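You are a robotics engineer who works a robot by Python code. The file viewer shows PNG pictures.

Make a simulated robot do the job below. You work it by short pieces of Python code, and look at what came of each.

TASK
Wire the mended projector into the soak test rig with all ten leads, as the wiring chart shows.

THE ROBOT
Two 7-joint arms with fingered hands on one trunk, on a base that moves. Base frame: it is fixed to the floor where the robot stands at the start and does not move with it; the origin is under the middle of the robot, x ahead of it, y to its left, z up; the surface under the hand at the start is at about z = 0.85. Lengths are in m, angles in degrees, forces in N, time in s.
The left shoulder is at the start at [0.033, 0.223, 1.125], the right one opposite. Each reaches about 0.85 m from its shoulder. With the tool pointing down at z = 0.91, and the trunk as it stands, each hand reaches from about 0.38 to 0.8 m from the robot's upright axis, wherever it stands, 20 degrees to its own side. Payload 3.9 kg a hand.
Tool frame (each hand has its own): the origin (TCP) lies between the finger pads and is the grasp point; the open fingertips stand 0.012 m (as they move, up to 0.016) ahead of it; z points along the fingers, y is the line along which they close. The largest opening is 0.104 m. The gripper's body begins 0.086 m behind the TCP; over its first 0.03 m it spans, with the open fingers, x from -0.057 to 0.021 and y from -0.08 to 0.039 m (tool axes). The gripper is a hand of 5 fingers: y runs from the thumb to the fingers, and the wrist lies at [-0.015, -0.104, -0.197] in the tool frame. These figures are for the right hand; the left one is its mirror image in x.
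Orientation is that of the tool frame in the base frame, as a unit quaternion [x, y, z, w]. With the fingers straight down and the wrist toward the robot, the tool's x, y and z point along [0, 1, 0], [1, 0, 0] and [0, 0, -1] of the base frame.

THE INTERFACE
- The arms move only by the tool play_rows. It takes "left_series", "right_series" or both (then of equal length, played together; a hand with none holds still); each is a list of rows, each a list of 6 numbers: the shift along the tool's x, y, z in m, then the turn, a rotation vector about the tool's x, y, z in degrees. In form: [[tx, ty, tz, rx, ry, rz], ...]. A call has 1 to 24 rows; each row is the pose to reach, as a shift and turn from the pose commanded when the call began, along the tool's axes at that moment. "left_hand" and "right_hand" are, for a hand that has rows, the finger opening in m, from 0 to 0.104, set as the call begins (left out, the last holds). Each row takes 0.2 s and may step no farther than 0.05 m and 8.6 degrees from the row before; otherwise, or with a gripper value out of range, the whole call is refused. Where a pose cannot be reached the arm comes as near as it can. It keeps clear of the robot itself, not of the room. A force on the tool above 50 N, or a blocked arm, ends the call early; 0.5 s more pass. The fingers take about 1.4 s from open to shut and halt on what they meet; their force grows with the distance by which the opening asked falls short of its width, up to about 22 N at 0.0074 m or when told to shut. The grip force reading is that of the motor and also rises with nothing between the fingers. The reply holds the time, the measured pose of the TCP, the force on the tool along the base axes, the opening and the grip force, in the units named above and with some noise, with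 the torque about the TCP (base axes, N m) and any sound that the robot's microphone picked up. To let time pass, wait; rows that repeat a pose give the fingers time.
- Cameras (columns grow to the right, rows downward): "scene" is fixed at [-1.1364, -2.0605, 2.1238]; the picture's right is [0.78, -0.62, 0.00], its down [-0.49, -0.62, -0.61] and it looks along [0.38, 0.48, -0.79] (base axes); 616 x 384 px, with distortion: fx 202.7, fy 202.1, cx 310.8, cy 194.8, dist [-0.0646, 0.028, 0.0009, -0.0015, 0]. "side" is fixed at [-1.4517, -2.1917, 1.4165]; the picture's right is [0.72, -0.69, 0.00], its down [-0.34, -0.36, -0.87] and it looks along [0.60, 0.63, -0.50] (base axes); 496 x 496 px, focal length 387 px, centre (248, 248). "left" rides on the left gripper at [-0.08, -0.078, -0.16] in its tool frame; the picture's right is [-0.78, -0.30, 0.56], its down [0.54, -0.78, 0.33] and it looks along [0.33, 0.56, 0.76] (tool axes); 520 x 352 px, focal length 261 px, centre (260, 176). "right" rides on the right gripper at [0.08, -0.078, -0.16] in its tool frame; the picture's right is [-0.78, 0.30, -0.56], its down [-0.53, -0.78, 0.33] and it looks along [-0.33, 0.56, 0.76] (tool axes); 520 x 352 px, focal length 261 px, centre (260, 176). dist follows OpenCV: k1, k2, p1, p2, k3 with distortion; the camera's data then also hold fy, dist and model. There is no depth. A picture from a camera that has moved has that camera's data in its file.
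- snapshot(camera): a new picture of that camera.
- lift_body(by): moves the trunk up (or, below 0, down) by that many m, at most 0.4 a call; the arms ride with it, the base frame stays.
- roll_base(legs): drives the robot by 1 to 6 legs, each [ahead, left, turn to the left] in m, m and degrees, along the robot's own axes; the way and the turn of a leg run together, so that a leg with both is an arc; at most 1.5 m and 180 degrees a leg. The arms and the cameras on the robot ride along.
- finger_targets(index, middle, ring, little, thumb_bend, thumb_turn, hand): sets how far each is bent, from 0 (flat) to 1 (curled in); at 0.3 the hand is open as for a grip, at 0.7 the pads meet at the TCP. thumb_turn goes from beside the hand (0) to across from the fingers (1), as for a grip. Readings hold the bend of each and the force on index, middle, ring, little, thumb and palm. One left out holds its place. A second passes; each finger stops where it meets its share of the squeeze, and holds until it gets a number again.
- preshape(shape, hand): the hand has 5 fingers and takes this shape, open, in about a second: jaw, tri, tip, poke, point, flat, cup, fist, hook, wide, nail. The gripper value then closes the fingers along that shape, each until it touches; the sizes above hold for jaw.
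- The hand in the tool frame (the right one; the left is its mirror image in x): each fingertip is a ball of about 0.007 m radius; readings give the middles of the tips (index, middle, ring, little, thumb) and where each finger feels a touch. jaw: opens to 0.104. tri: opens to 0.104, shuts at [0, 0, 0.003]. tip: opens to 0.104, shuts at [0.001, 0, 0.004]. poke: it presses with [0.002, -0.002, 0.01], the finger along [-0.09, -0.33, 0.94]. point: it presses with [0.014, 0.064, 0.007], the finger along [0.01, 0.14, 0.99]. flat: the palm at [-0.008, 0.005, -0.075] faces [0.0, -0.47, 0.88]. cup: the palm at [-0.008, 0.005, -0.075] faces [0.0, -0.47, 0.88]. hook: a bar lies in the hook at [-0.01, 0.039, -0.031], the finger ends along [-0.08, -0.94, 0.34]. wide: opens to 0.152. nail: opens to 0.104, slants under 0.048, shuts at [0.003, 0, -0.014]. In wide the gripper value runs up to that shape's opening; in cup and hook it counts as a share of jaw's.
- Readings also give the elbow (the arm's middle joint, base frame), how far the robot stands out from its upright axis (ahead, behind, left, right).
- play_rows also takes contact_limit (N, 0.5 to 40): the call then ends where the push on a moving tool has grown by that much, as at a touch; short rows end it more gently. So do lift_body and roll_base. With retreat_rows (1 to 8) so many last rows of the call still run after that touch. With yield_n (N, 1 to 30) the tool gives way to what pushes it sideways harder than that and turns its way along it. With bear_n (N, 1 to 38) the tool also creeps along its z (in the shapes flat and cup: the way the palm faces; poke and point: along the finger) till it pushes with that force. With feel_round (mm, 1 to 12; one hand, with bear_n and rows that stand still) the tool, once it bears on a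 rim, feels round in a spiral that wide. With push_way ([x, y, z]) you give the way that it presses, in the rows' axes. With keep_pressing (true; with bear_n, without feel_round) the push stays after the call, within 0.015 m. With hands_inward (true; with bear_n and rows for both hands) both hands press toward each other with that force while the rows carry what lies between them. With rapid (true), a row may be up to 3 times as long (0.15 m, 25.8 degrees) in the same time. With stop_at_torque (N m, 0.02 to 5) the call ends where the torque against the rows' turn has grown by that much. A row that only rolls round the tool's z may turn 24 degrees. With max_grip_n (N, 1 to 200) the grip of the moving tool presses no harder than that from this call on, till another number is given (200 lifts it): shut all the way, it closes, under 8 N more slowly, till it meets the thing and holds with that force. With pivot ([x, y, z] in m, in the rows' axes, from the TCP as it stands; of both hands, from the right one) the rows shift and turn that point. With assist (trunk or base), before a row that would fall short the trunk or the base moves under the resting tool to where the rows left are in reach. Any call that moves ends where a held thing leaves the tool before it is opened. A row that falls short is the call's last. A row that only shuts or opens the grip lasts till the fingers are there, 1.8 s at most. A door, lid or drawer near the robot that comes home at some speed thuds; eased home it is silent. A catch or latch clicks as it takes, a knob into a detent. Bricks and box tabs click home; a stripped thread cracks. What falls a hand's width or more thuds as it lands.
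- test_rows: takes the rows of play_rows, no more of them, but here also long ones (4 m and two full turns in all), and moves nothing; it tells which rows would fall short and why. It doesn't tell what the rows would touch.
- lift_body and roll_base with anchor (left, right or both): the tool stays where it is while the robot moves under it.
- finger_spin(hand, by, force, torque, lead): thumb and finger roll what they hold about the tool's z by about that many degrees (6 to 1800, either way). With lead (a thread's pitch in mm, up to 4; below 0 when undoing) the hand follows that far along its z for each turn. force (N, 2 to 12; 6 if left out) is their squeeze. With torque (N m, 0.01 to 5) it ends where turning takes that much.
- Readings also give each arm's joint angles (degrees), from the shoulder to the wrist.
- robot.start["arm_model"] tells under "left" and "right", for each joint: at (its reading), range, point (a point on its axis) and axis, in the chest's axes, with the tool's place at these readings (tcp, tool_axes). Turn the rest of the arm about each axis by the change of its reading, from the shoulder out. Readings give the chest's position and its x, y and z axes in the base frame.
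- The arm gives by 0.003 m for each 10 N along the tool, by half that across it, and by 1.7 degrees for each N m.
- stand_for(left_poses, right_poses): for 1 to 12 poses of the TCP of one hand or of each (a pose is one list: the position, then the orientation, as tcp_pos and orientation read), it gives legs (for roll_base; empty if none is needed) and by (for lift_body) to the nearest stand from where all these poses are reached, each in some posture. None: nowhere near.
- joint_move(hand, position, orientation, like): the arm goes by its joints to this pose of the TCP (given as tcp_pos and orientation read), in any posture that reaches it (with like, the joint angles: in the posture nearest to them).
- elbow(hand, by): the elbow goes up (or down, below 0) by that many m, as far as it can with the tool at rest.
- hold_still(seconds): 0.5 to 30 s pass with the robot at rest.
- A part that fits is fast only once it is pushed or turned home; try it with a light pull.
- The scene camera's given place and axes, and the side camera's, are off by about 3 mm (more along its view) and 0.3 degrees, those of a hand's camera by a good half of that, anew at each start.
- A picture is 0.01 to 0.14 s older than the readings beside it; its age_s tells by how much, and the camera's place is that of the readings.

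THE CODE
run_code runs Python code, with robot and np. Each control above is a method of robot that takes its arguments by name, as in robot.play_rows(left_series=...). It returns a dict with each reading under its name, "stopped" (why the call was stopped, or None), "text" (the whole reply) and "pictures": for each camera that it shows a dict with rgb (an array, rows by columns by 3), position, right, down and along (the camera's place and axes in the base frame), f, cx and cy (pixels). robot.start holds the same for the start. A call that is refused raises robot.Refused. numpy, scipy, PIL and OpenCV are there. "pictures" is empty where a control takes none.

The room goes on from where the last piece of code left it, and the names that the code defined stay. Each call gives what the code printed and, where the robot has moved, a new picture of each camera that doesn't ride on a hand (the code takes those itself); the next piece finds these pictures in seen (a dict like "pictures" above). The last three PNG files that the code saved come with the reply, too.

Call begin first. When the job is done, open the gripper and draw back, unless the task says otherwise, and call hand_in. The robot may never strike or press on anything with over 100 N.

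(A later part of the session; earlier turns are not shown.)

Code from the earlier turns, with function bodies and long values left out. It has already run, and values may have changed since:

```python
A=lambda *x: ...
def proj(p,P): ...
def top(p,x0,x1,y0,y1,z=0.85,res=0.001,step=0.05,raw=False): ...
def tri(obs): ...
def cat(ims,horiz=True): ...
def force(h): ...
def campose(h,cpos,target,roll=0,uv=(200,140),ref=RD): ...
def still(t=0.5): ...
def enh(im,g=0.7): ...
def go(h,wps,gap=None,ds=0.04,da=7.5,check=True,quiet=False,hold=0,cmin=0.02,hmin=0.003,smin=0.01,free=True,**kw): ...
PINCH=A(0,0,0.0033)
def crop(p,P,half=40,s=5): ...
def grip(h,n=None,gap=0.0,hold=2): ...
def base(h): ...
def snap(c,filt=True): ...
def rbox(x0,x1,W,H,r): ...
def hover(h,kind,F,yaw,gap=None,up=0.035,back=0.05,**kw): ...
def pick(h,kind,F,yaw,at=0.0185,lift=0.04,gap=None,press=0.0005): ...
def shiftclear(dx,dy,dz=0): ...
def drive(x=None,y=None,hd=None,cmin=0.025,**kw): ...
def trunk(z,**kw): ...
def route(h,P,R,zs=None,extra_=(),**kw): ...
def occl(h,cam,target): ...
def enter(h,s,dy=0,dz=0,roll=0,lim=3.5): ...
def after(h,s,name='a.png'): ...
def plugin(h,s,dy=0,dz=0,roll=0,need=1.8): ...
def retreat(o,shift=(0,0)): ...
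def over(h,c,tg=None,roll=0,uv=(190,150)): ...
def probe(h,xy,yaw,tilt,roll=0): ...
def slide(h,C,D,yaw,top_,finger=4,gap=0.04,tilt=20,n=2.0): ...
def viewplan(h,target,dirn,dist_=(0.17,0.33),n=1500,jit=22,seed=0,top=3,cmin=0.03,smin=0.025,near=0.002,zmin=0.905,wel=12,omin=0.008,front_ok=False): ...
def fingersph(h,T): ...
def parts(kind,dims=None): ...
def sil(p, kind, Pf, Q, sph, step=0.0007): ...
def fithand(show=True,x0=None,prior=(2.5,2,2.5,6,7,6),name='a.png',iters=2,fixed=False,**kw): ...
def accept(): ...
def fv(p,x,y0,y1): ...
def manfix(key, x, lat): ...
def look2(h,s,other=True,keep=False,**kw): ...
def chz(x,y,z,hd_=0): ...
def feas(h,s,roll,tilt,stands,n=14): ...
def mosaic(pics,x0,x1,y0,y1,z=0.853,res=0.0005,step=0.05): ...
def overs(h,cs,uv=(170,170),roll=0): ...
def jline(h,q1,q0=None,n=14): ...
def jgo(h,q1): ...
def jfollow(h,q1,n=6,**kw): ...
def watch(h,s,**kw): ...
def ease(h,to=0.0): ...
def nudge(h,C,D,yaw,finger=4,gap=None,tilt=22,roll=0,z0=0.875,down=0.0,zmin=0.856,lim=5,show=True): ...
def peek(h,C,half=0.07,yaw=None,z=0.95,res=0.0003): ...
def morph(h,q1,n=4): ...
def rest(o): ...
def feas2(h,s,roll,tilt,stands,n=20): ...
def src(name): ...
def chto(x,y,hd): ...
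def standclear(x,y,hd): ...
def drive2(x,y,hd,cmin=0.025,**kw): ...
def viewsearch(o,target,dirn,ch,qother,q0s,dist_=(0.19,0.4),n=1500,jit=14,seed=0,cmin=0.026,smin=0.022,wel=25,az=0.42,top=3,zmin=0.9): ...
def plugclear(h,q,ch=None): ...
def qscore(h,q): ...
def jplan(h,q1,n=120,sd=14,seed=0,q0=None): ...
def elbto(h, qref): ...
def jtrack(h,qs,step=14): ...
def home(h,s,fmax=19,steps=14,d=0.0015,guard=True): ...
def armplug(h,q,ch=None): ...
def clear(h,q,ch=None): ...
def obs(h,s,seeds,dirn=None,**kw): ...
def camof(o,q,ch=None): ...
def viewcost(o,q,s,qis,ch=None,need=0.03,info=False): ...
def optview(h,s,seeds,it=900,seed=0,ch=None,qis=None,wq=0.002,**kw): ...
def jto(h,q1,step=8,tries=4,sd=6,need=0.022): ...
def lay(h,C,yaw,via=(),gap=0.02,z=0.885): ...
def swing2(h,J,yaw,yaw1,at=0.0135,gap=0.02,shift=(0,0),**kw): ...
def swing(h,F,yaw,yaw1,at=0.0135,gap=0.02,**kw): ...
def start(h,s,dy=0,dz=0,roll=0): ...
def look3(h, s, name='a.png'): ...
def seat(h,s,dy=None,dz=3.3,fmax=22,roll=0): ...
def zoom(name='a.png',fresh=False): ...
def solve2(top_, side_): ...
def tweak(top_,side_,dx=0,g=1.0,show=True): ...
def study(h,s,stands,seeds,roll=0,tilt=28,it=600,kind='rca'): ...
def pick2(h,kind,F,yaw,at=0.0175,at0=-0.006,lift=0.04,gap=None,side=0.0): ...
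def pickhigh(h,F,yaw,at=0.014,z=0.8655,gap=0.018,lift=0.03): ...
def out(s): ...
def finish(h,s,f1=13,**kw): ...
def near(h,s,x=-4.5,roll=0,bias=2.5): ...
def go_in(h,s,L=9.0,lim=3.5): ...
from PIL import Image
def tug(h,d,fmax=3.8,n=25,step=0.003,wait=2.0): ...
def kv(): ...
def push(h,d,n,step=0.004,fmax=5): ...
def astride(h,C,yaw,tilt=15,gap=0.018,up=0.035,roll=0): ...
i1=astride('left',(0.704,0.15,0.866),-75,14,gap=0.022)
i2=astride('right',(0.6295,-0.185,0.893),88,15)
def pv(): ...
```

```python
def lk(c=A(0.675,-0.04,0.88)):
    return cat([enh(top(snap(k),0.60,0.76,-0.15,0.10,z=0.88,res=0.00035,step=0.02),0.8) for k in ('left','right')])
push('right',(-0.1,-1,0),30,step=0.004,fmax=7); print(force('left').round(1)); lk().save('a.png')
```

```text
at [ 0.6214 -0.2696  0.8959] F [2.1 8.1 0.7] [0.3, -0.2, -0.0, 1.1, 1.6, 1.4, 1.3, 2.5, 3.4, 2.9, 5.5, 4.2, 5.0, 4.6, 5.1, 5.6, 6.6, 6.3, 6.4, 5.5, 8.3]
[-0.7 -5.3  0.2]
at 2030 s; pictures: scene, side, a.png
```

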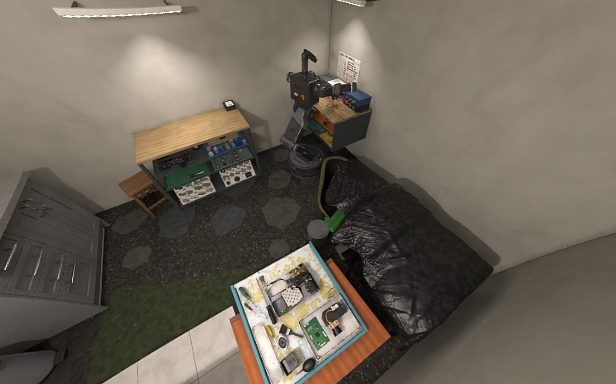

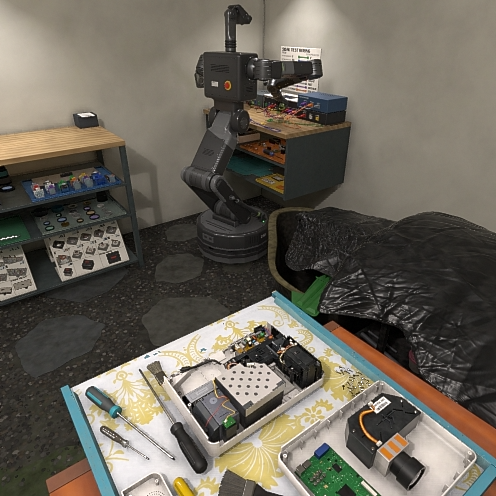

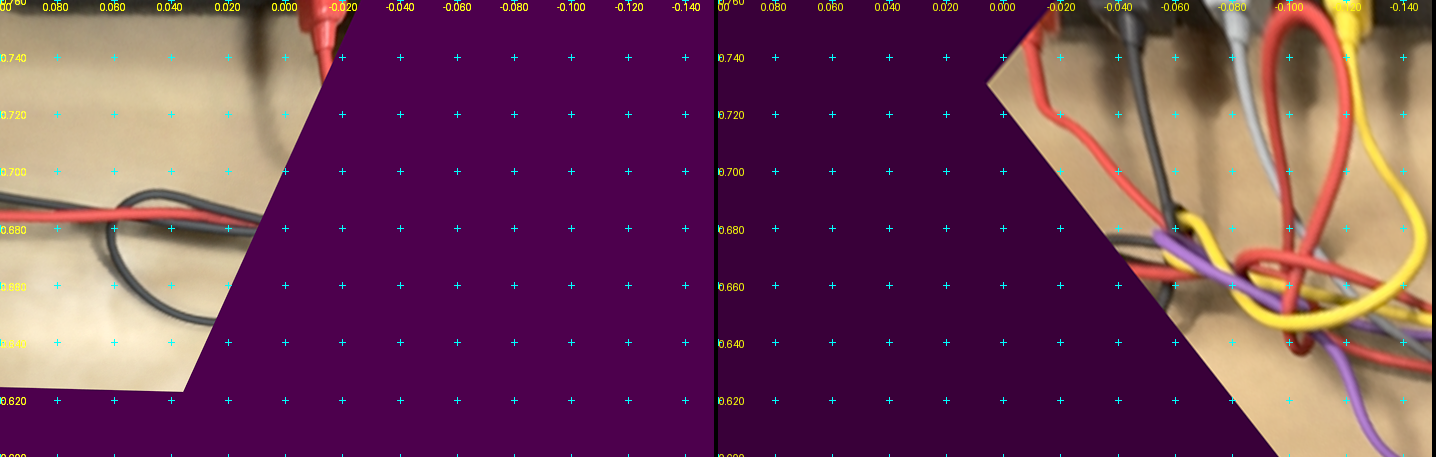

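```python
b=snap('right'); Image.fromarray(b['rgb']).resize((1300,880),Image.BICUBIC).save('b.png')
push('right',(0.1,1,0),8,step=0.005,fmax=20); still(); print(force('left').round(1),force('right').round(1))
b=snap('right'); Image.fromarray(b['rgb']).resize((1300,880),Image.BICUBIC).save('a.png')
```

```text
at [ 0.6251 -0.2291  0.8959] F [ 0.1 -0.9  0.5] [-3.5, -0.5, -0.7, 0.1, -0.5, -0.3, -0.4, 0.9]
[-0.6 -0.1  0. ] [-0.3 -0.2 -0.5]
at 2036 s; pictures: scene, side, b.png, a.png
```

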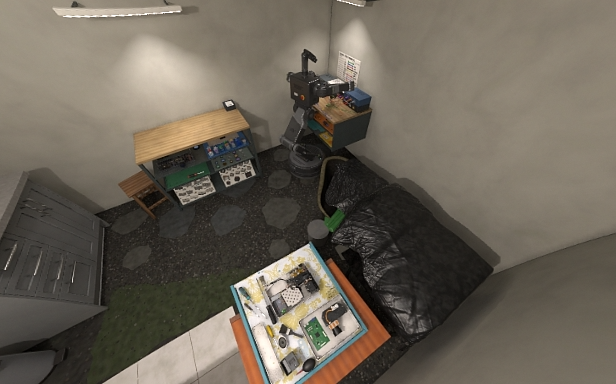

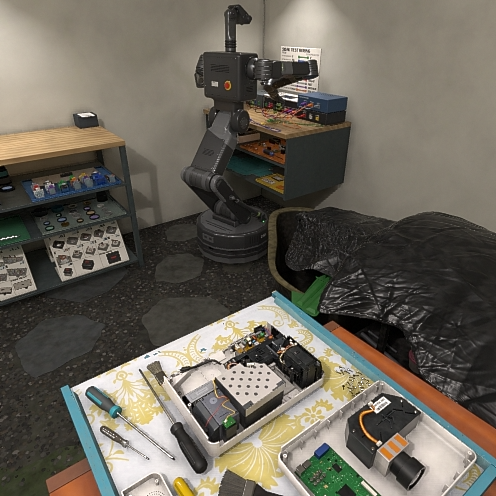

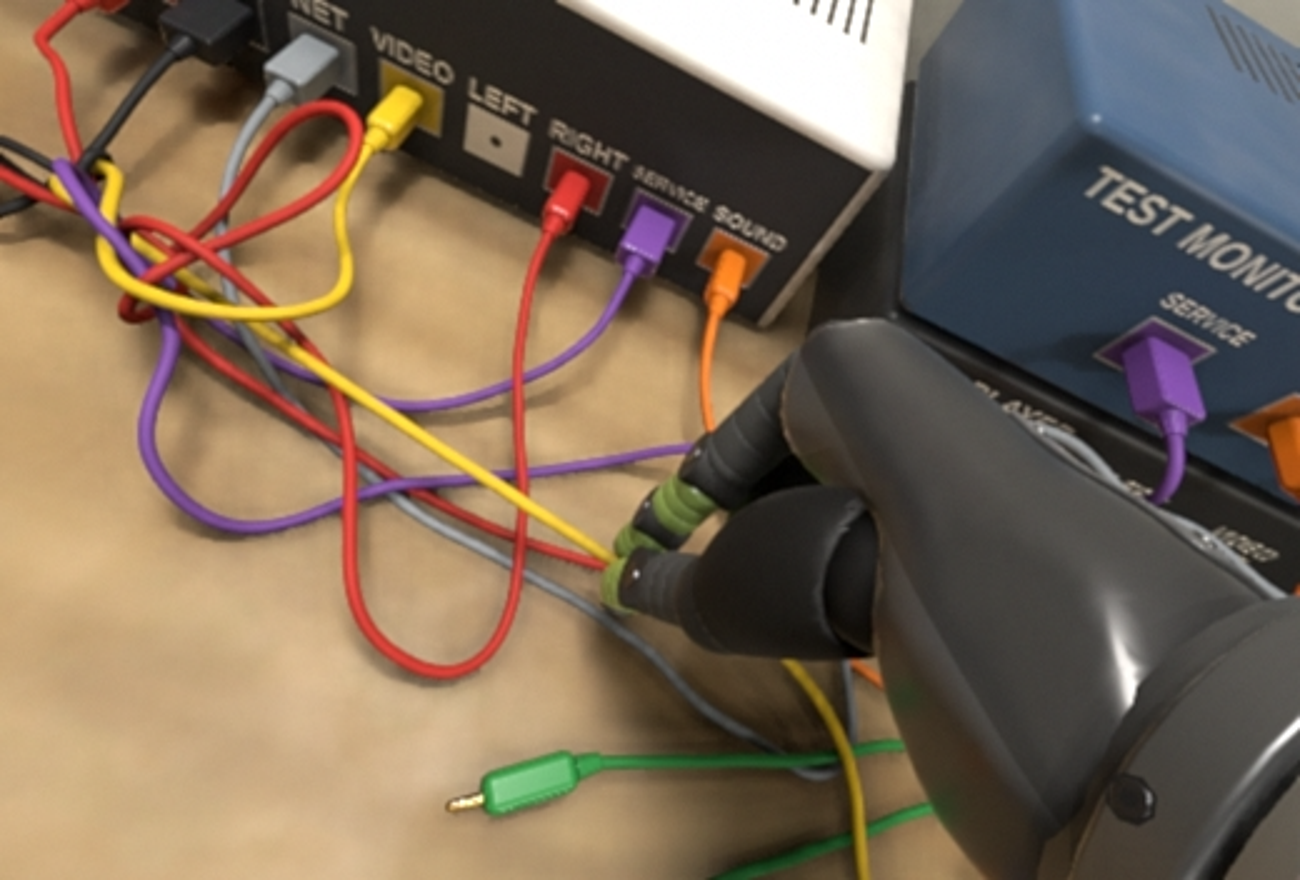

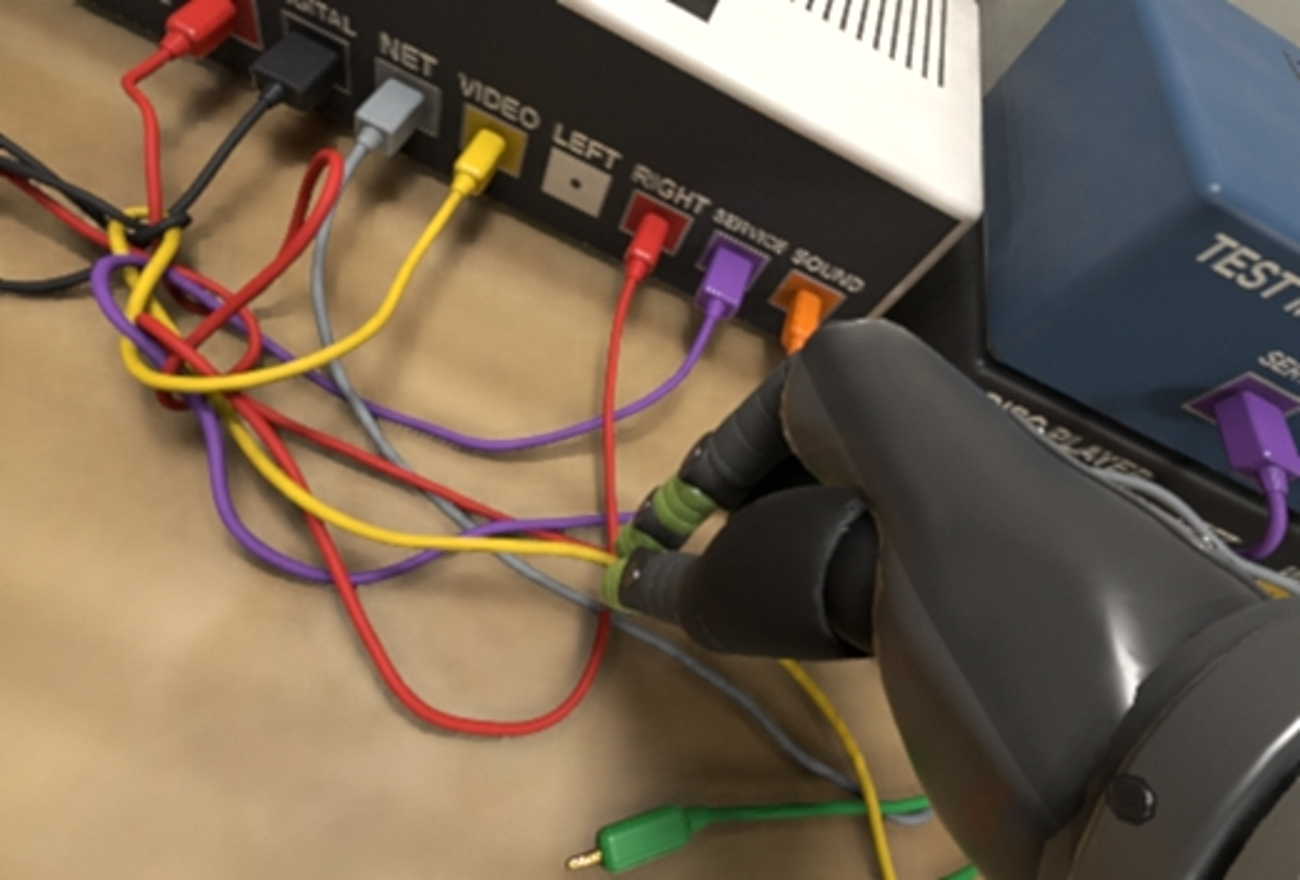

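```python
for k in range(2):
    push('right',(-0.05,-1,0),25,step=0.004,fmax=8.5); print(' left',force('left').round(1))
    b=snap('right')
    push('right',(0.05,1,0),3,step=0.01,fmax=20)
Image.fromarray(b['rgb']).resize((1300,880),Image.BICUBIC).save('b.png')
a=snap('left'); Image.fromarray(a['rgb']).resize((1040,704),Image.BICUBIC).save('a.png')
```

```text
at [ 0.6222 -0.2852  0.8957] F [ 2.3  9.3 -0.7] [0.4, 1.1, 0.9, 0.3, 1.4, 1.6, 2.7, 3.7, 5.7, 6.3, 7.0, 7.1, 7.3, 9.4]
 left [-0.5 -6.3  0. ]
at [ 0.6235 -0.255   0.8956] F [ 0.2 -0.1  0.2] [-2.2, -0.9, 0.1]
at [ 0.6219 -0.287   0.8956] F [1.7 9.  0.2] [0.4, 0.7, 0.6, 2.4, 3.9, 5.2, 7.6, 9.1]
 left [ 0.2 -6.2  0.9]
at [ 0.6233 -0.2568  0.8955] F [-0.8  0.1  0. ] [-2.7, 0.0, -0.1]
at 2056 s; pictures: scene, side, b.png, a.png
```

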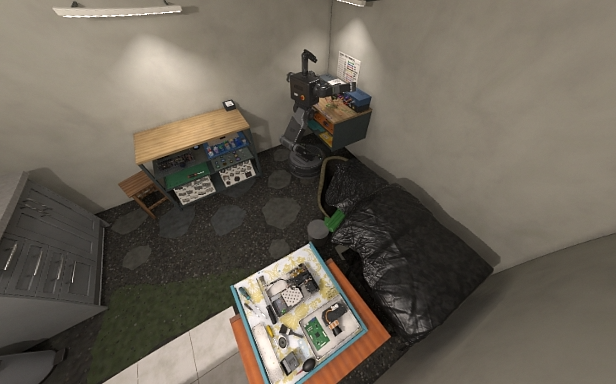

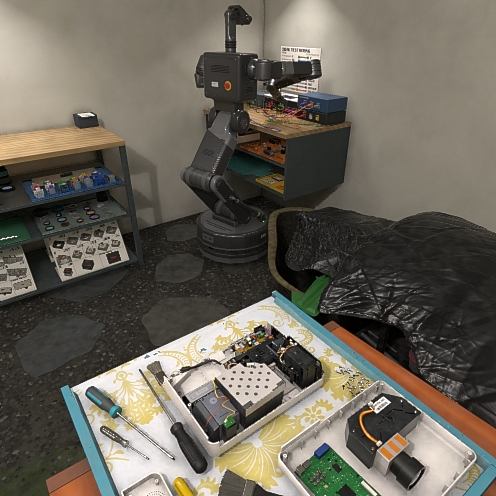

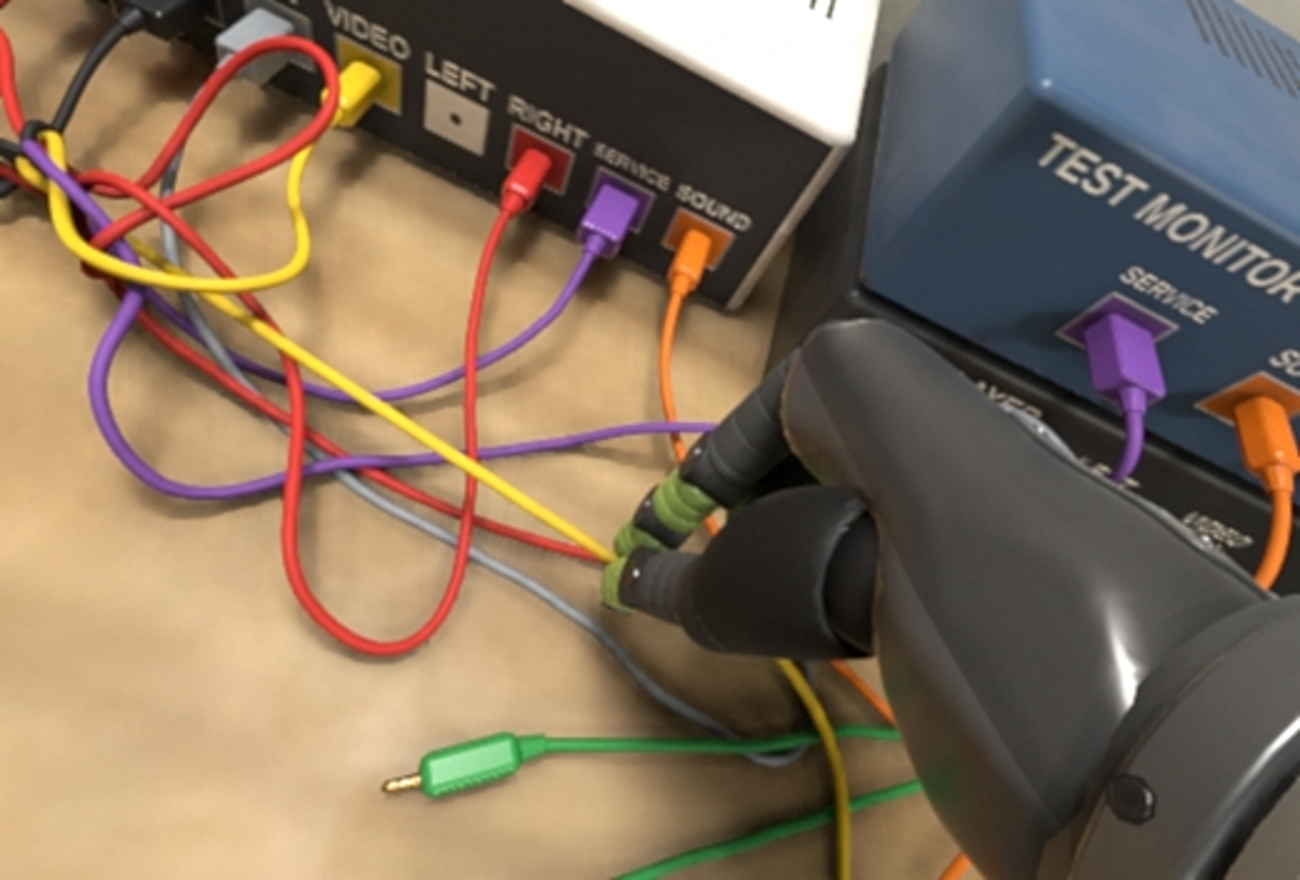

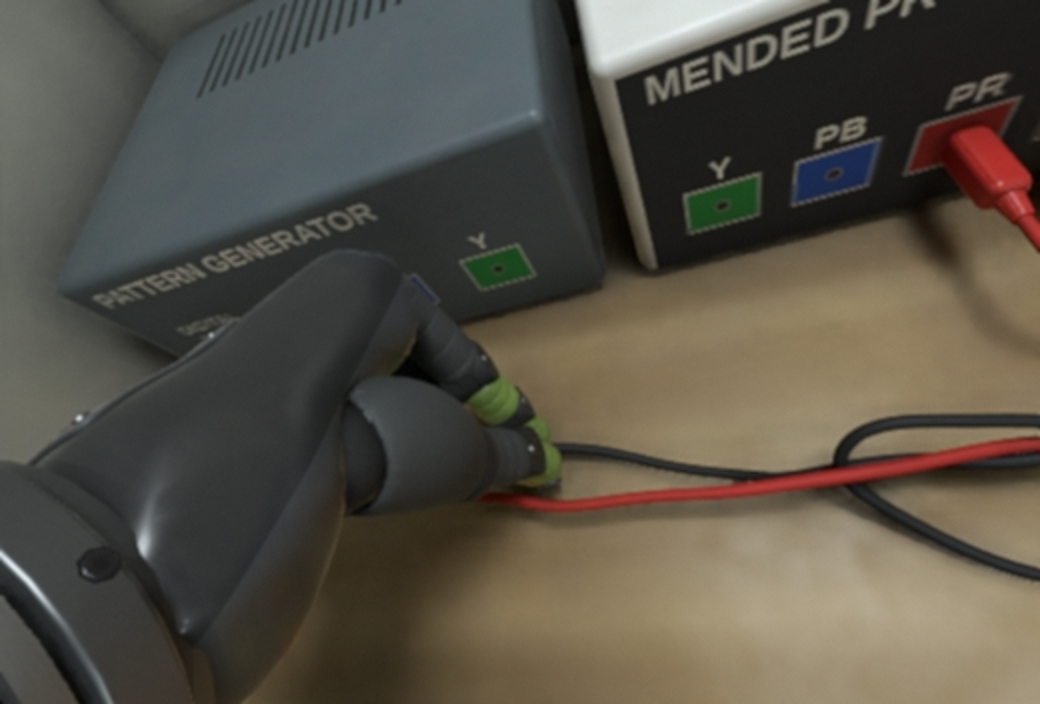

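```python
push('right',(0.05,1,0),1,step=0.012,fmax=20)
h='left'; go(h,(None,None),gap=0.022,check=False,hold=2,quiet=True)
P,R=base(h); go(h,(P+A(-0.005,0,0.05),R),ds=0.005,contact_limit=3)
VV=[]
for c,t in [((0.72,-0.01,1.11),(0.675,-0.04,0.87)),((0.58,-0.01,1.09),(0.675,-0.04,0.87))]:
    P,R=campose('left',c,t,roll=-30,uv=(170,150)); P[2]=max(P[2],0.925); print(P.round(3)); go('left',(P,R),quiet=True); still(); VV.append(snap('left'))
cat([enh(top(b,0.60,0.76,-0.15,0.03,z=0.878,res=0.00024,step=0.02),0.8) for b in VV]).save('a.png')
```

```text
at [ 0.6239 -0.2448  0.8955] F [-0.1  0.1  0.1] [-0.1]
left tcp [0.6993 0.1506 0.9195] F [0.9 0.4 0.4] gap 0.0219 gf 0.0 ff [0.0, 0.0, 0.1, 0.0, 0.0, 0.0] elb [0.28 0.17 1.1 ] q [61.3, 52.8, -57.5, 74.2, -108.2, 53.0, -158.8] stop: None
[0.639 0.032 0.937]
[0.607 0.03  0.925]
at 2066 s; pictures: scene, side, a.png
```

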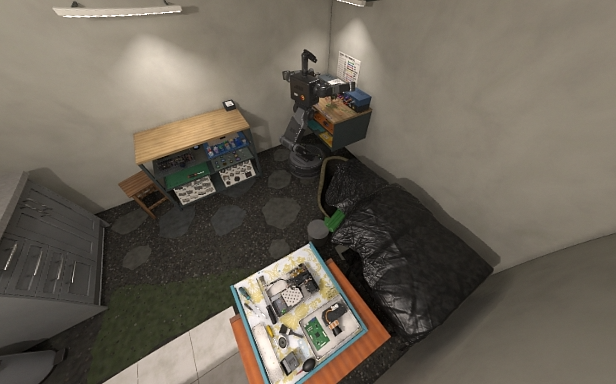

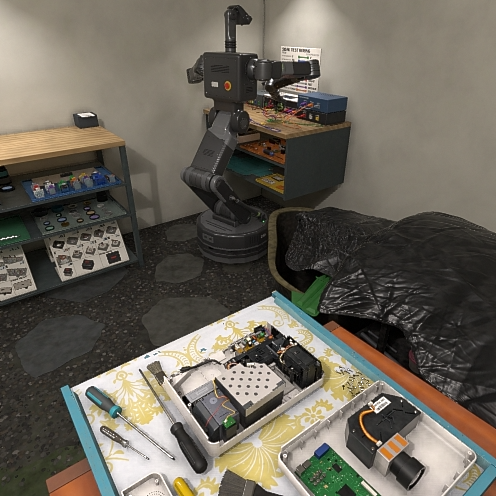

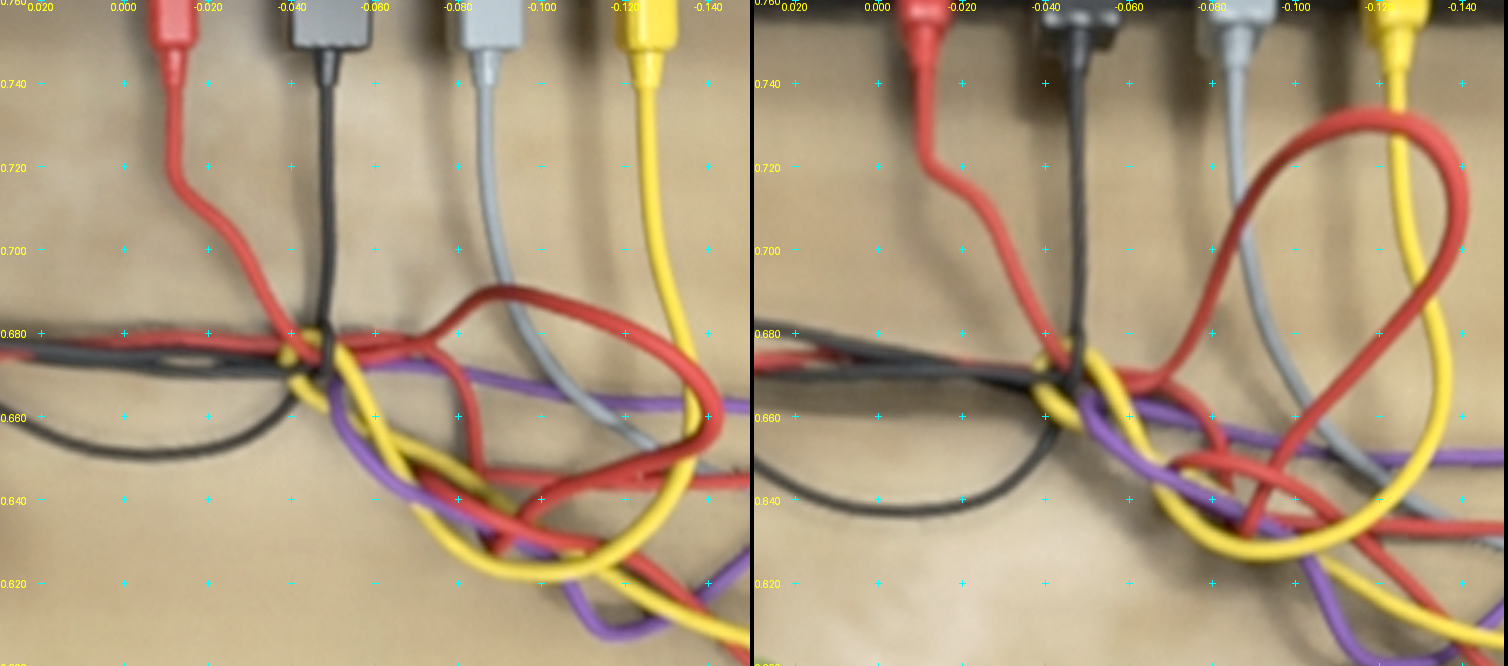

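```python
def tri_top(obs):
    # obs: (picture, x, y, z of the plane it was read on)
    return tri([(p,*proj(p,A(x,y,z))[0]) for p,x,y,z in obs])
print(tri_top([(VV[0],0.707,-0.0235,0.878),(VV[1],0.7105,-0.0255,0.878)]))
print(tri_top([(VV[0],0.7155,-0.0125,0.878),(VV[1],0.7195,-0.0125,0.878)]))
i1=astride('left',(0.702,-0.0265,0.883),15,12,gap=0.018,up=0.04); i1.save('a.png')
```

```text
(array([ 0.7073, -0.0241,  0.8838]), [array([ 1.2, -0.1]), array([-1. ,  0.1])])
(array([ 0.7156, -0.0124,  0.8846]), [array([-0.,  0.]), array([ 0., -0.])])
left tcp [ 0.7005 -0.0266  0.8867] F [-0.4 -0.2  0.6] gap 0.0185 gf 0.1 ff [0.0, 0.1, 0.1, 0.1, 0.0, 0.0] elb [0.44 0.04 1.14] q [81.4, 17.8, -96.5, 72.6, -125.4, 104.3, -29.7] stop: None
at 2074 s; pictures: scene, side, a.png
```

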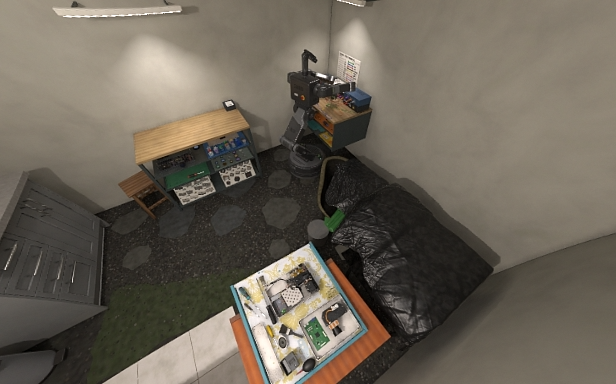

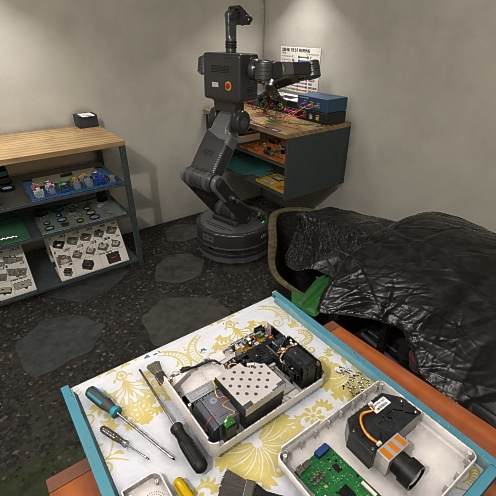

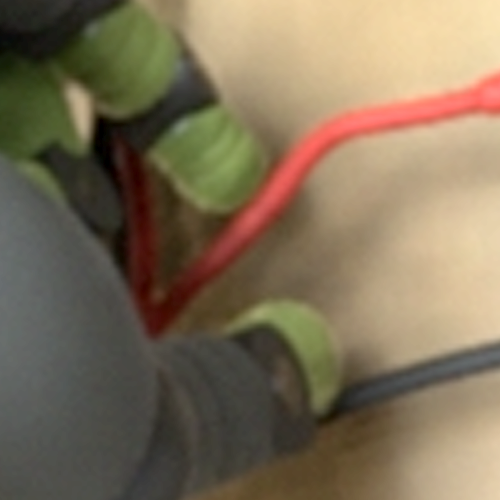

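```python
grip('left',22,gap=0.0)
push('right',(-0.05,-1,0),4,step=0.004,fmax=2.5)
push('left',(0.05,1,0.05),8,step=0.004,fmax=6); print('right',force('right').round(1))
b=snap('right'); a=snap('left')
cat([enh(crop(a,base('left')[0],75,4),0.8),enh(crop(b,A(0.68,-0.07,0.89),75,4),0.8)]).save('a.png')
```

```text
left tcp [ 0.7002 -0.0265  0.8869] F [-0.4 -0.5 -0.1] gap 0.0001 gf 22.2 ff [0.0, 0.0, 0.0, 0.0, 0.1, 0.0] elb [0.44 0.04 1.14] q [81.4, 17.8, -96.5, 72.6, -125.4, 104.3, -29.7] stop: None
at [ 0.6231 -0.2608  0.8955] F [ 0.5  1.3 -0.1] [-0.6, 0.3, 1.1, 1.3]
at [0.7028 0.0053 0.8879] F [-1.  -2.4  0.5] [0.5, 1.7, 2.5, 1.7, 2.3, 2.0, 2.1, 2.5]
right [ 0.7  2.6 -0.5]
at 2085 s; pictures: scene, side, a.png
```

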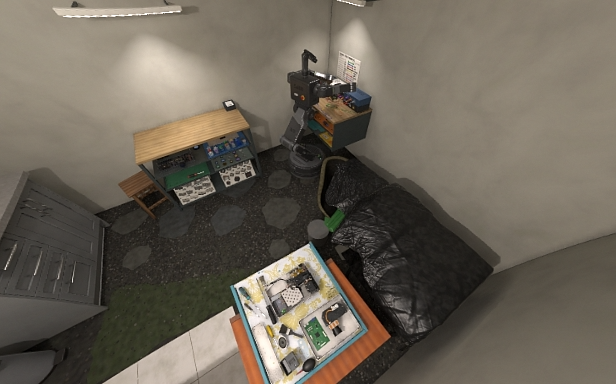

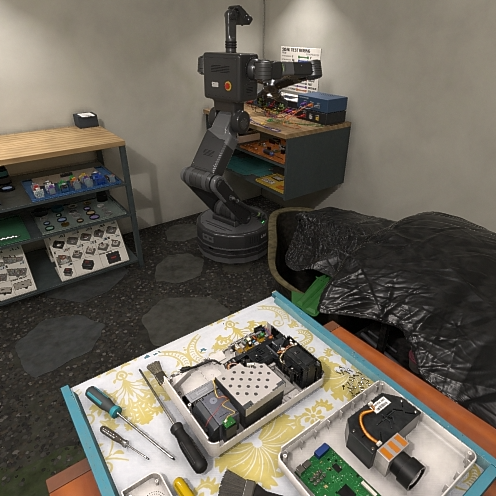

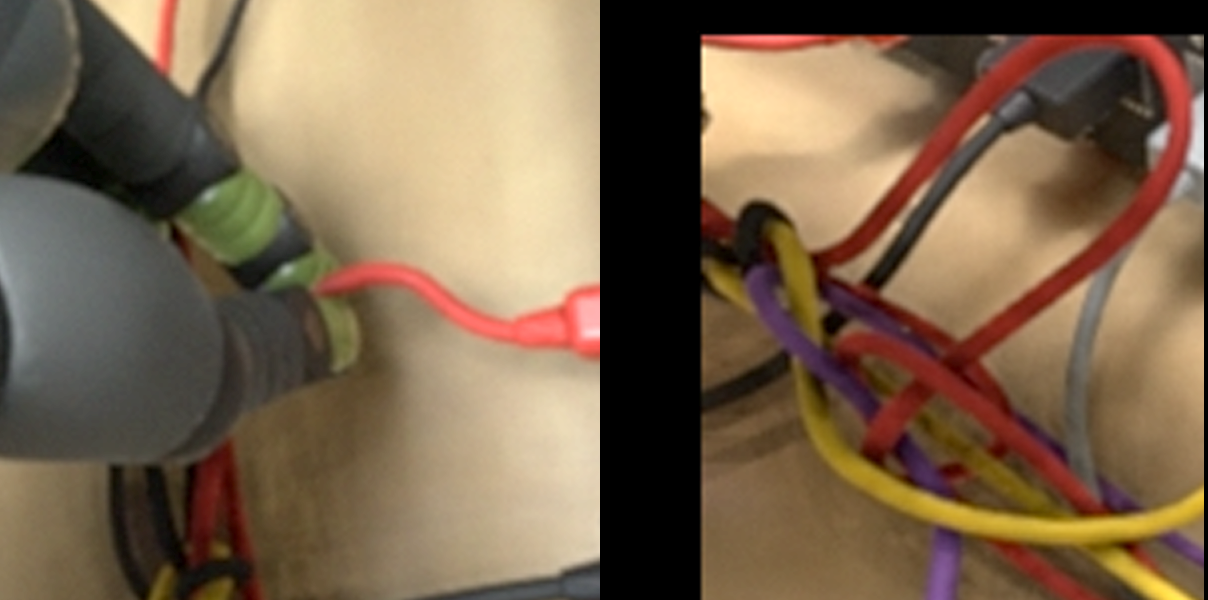

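```python
push('left',(0.45,1,0.05),6,step=0.004,fmax=5); print('right',force('right').round(1))
b=snap('right'); a=snap('left')
cat([enh(crop(a,base('left')[0],75,4),0.8),enh(crop(b,A(0.68,-0.07,0.89),75,4),0.8)]).save('a.png')
```

```text
at [0.7126 0.027  0.8889] F [-0.3 -4.  -1. ] [3.0, 4.0, 4.1, 2.9, 4.0, 3.8]
right [ 0.5  3.3 -0.4]
at 2090 s; pictures: scene, side, a.png
```

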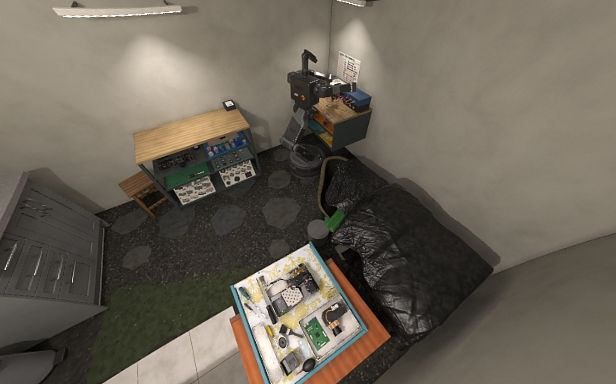

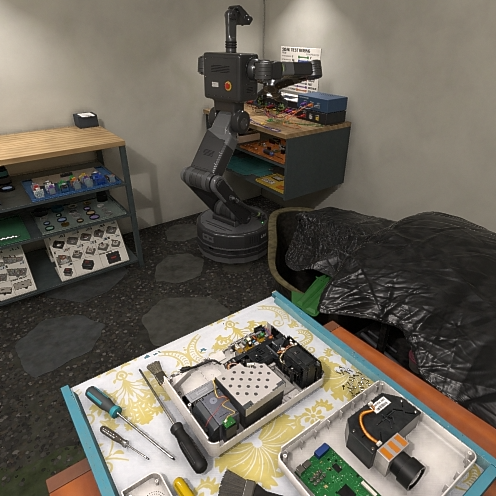

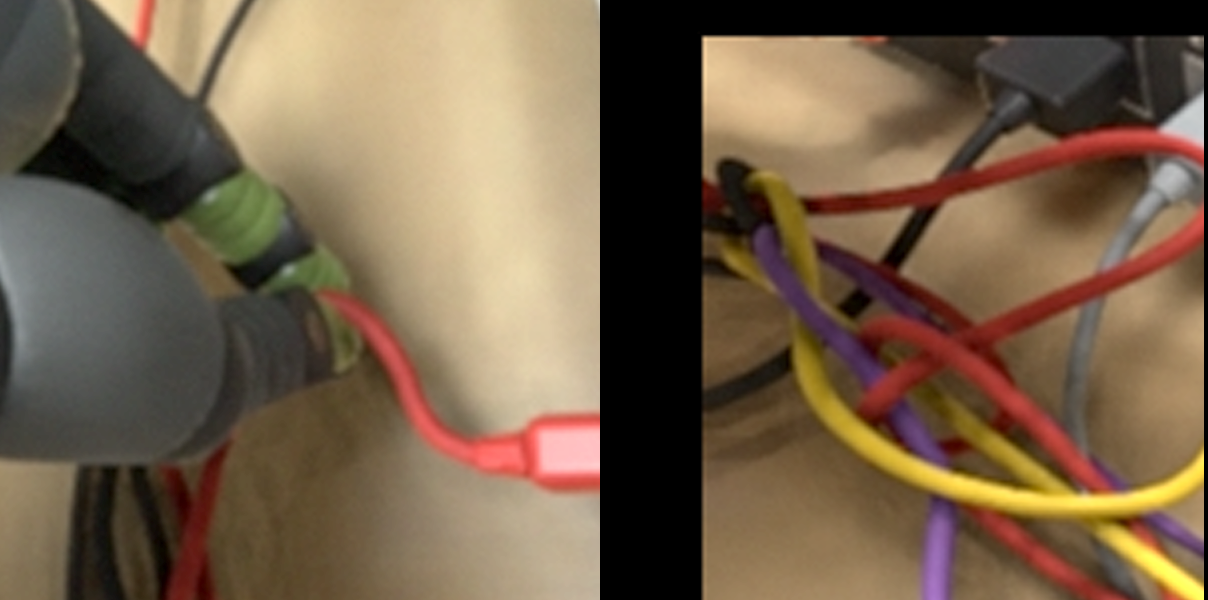

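```python
h='left'; P,R=base(h); go(h,(P+A(0,-0.008,0),R),check=False,quiet=True)
go(h,(None,None),gap=0.022,check=False,hold=2,quiet=True)
P,R=base(h); go(h,(P+A(-0.005,0,0.05),R),ds=0.005,contact_limit=3)
def over_l(c=(0.70,-0.01,1.12),t=(0.675,-0.04,0.87)):
    P,R=campose('left',c,t,roll=-30,uv=(170,150)); P[2]=max(P[2],0.93); go('left',(P,R),quiet=True); still(); return snap('left')
v=over_l(); enh(top(v,0.60,0.77,-0.17,0.10,z=0.878,res=0.00022,step=0.02),0.8).save('a.png'); print(force('right').round(1))
```

```text
left tcp [0.7062 0.0189 0.9379] F [-0.2  0.1 -0.5] gap 0.0237 gf 0.0 ff [0.1, 0.0, 0.0, 0.0, 0.0, 0.0] elb [0.43 0.06 1.17] q [86.8, 23.3, -95.5, 73.9, -123.5, 105.0, -36.0] stop: None
[-0.5 -0.4  0.3]
at 2099 s; pictures: scene, side, a.png
```

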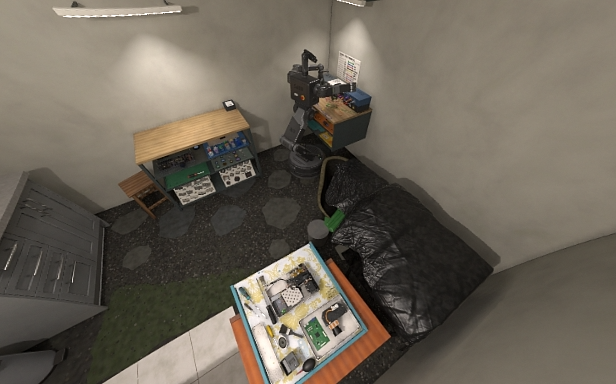

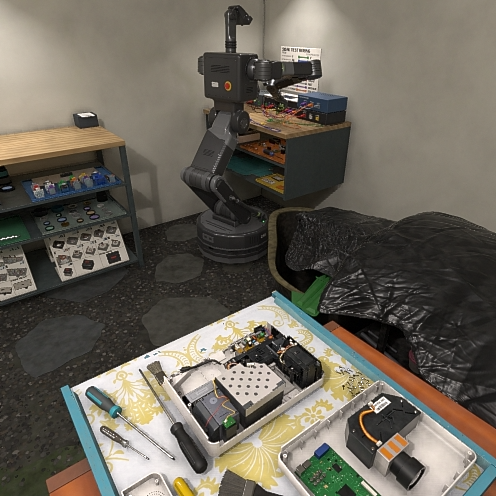

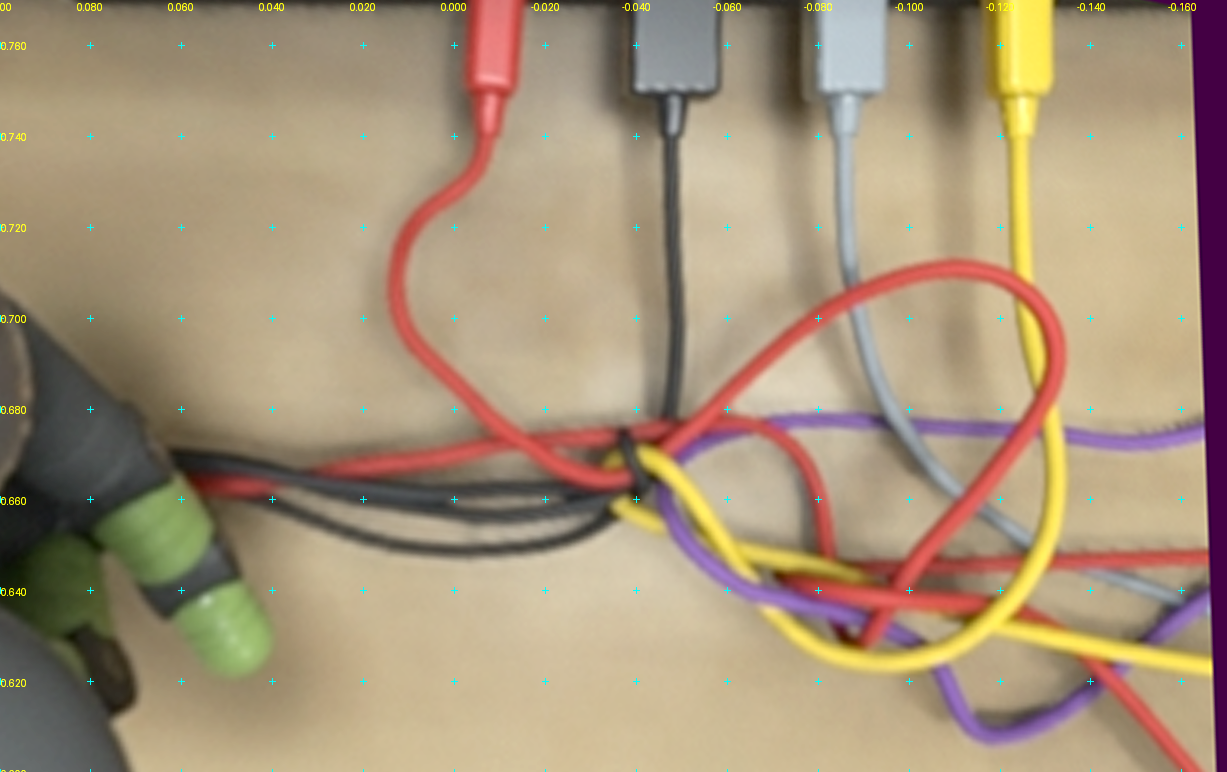

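```python
VV=[over_l((0.74,0.12,1.13),(0.69,0.13,0.87)),over_l((0.55,0.10,1.10),(0.69,0.13,0.87))]
cat([enh(top(b,0.63,0.77,0.02,0.26,z=0.865,res=0.00032,step=0.02),0.8) for b in VV]).save('a.png')
```

```text
at 2104 s; pictures: scene, side, a.png
```

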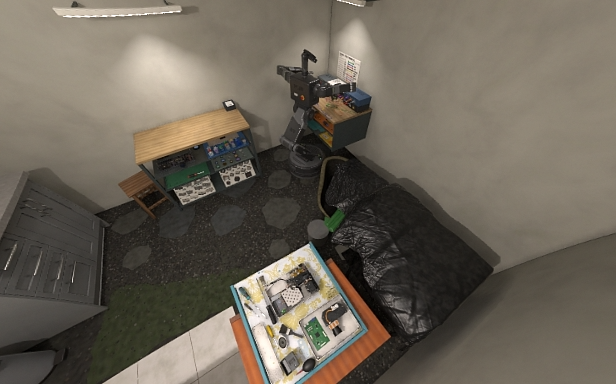

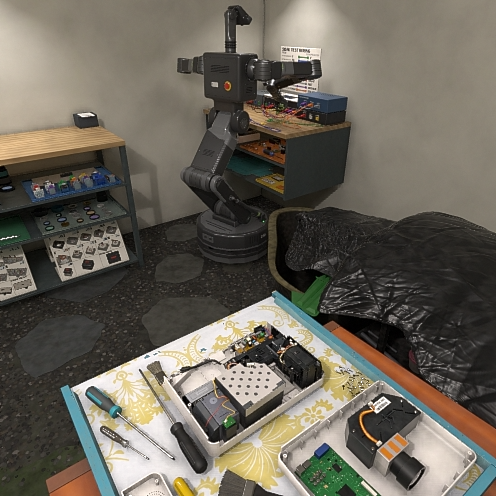

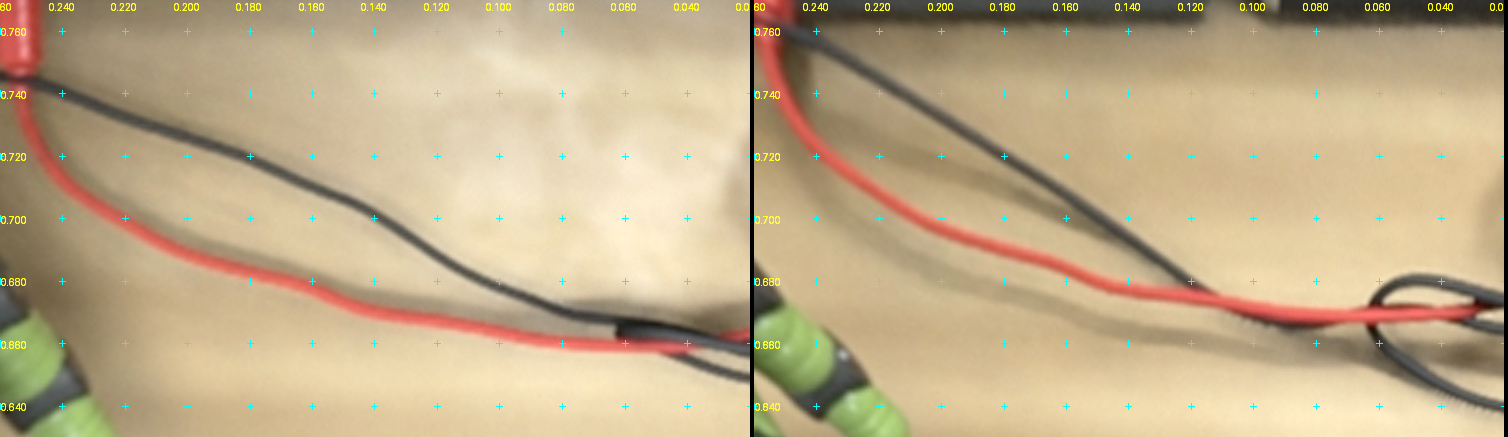

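```python
i1=astride('left',(0.713,0.166,0.864),-72,14,gap=0.022)
grip('left',22,gap=0.0); i2=pv()
push('right',(-0.02,-1,0),25,step=0.004,fmax=8.7); print(' left',force('left').round(1))
b=snap('right'); a=snap('left')
cat([i1,i2]).save('a.png')
cat([Image.fromarray(p['rgb']).resize((780,528),Image.BICUBIC) for p in (a,b)]).save('b.png')
push('right',(0.02,1,0),2,step=0.012,fmax=20)
```

```text
left tcp [0.7118 0.1667 0.8681] F [ 0.3  0.2 -0.4] gap 0.0237 gf 0.0 ff [0.1, 0.0, 0.0, 0.1, 0.1, 0.1] elb [0.3  0.17 1.13] q [74.2, 51.9, -87.0, 65.7, -95.7, 36.5, -156.9] stop: None
left tcp [0.7116 0.1671 0.8682] F [-0.2  0.6  0.8] gap 0.0 gf 22.5 ff [0.0, 0.0, 0.0, 0.0, 0.1, 0.0] elb [0.3  0.17 1.13] q [74.3, 51.9, -87.0, 65.7, -95.6, 36.6, -156.9] stop: None
at [ 0.6218 -0.293   0.8951] F [ 1.8 10.9 -0.2] [0.8, 1.2, 1.5, 3.7, 5.0, 5.6, 8.3, 10.9]
 left [-1.7 -4.9  1.2]
at [ 0.6222 -0.2687  0.8949] F [ 1.4  1.2 -0.8] [-1.4, -1.2]
at 2119 s; pictures: scene, side, a.png, b.png
```

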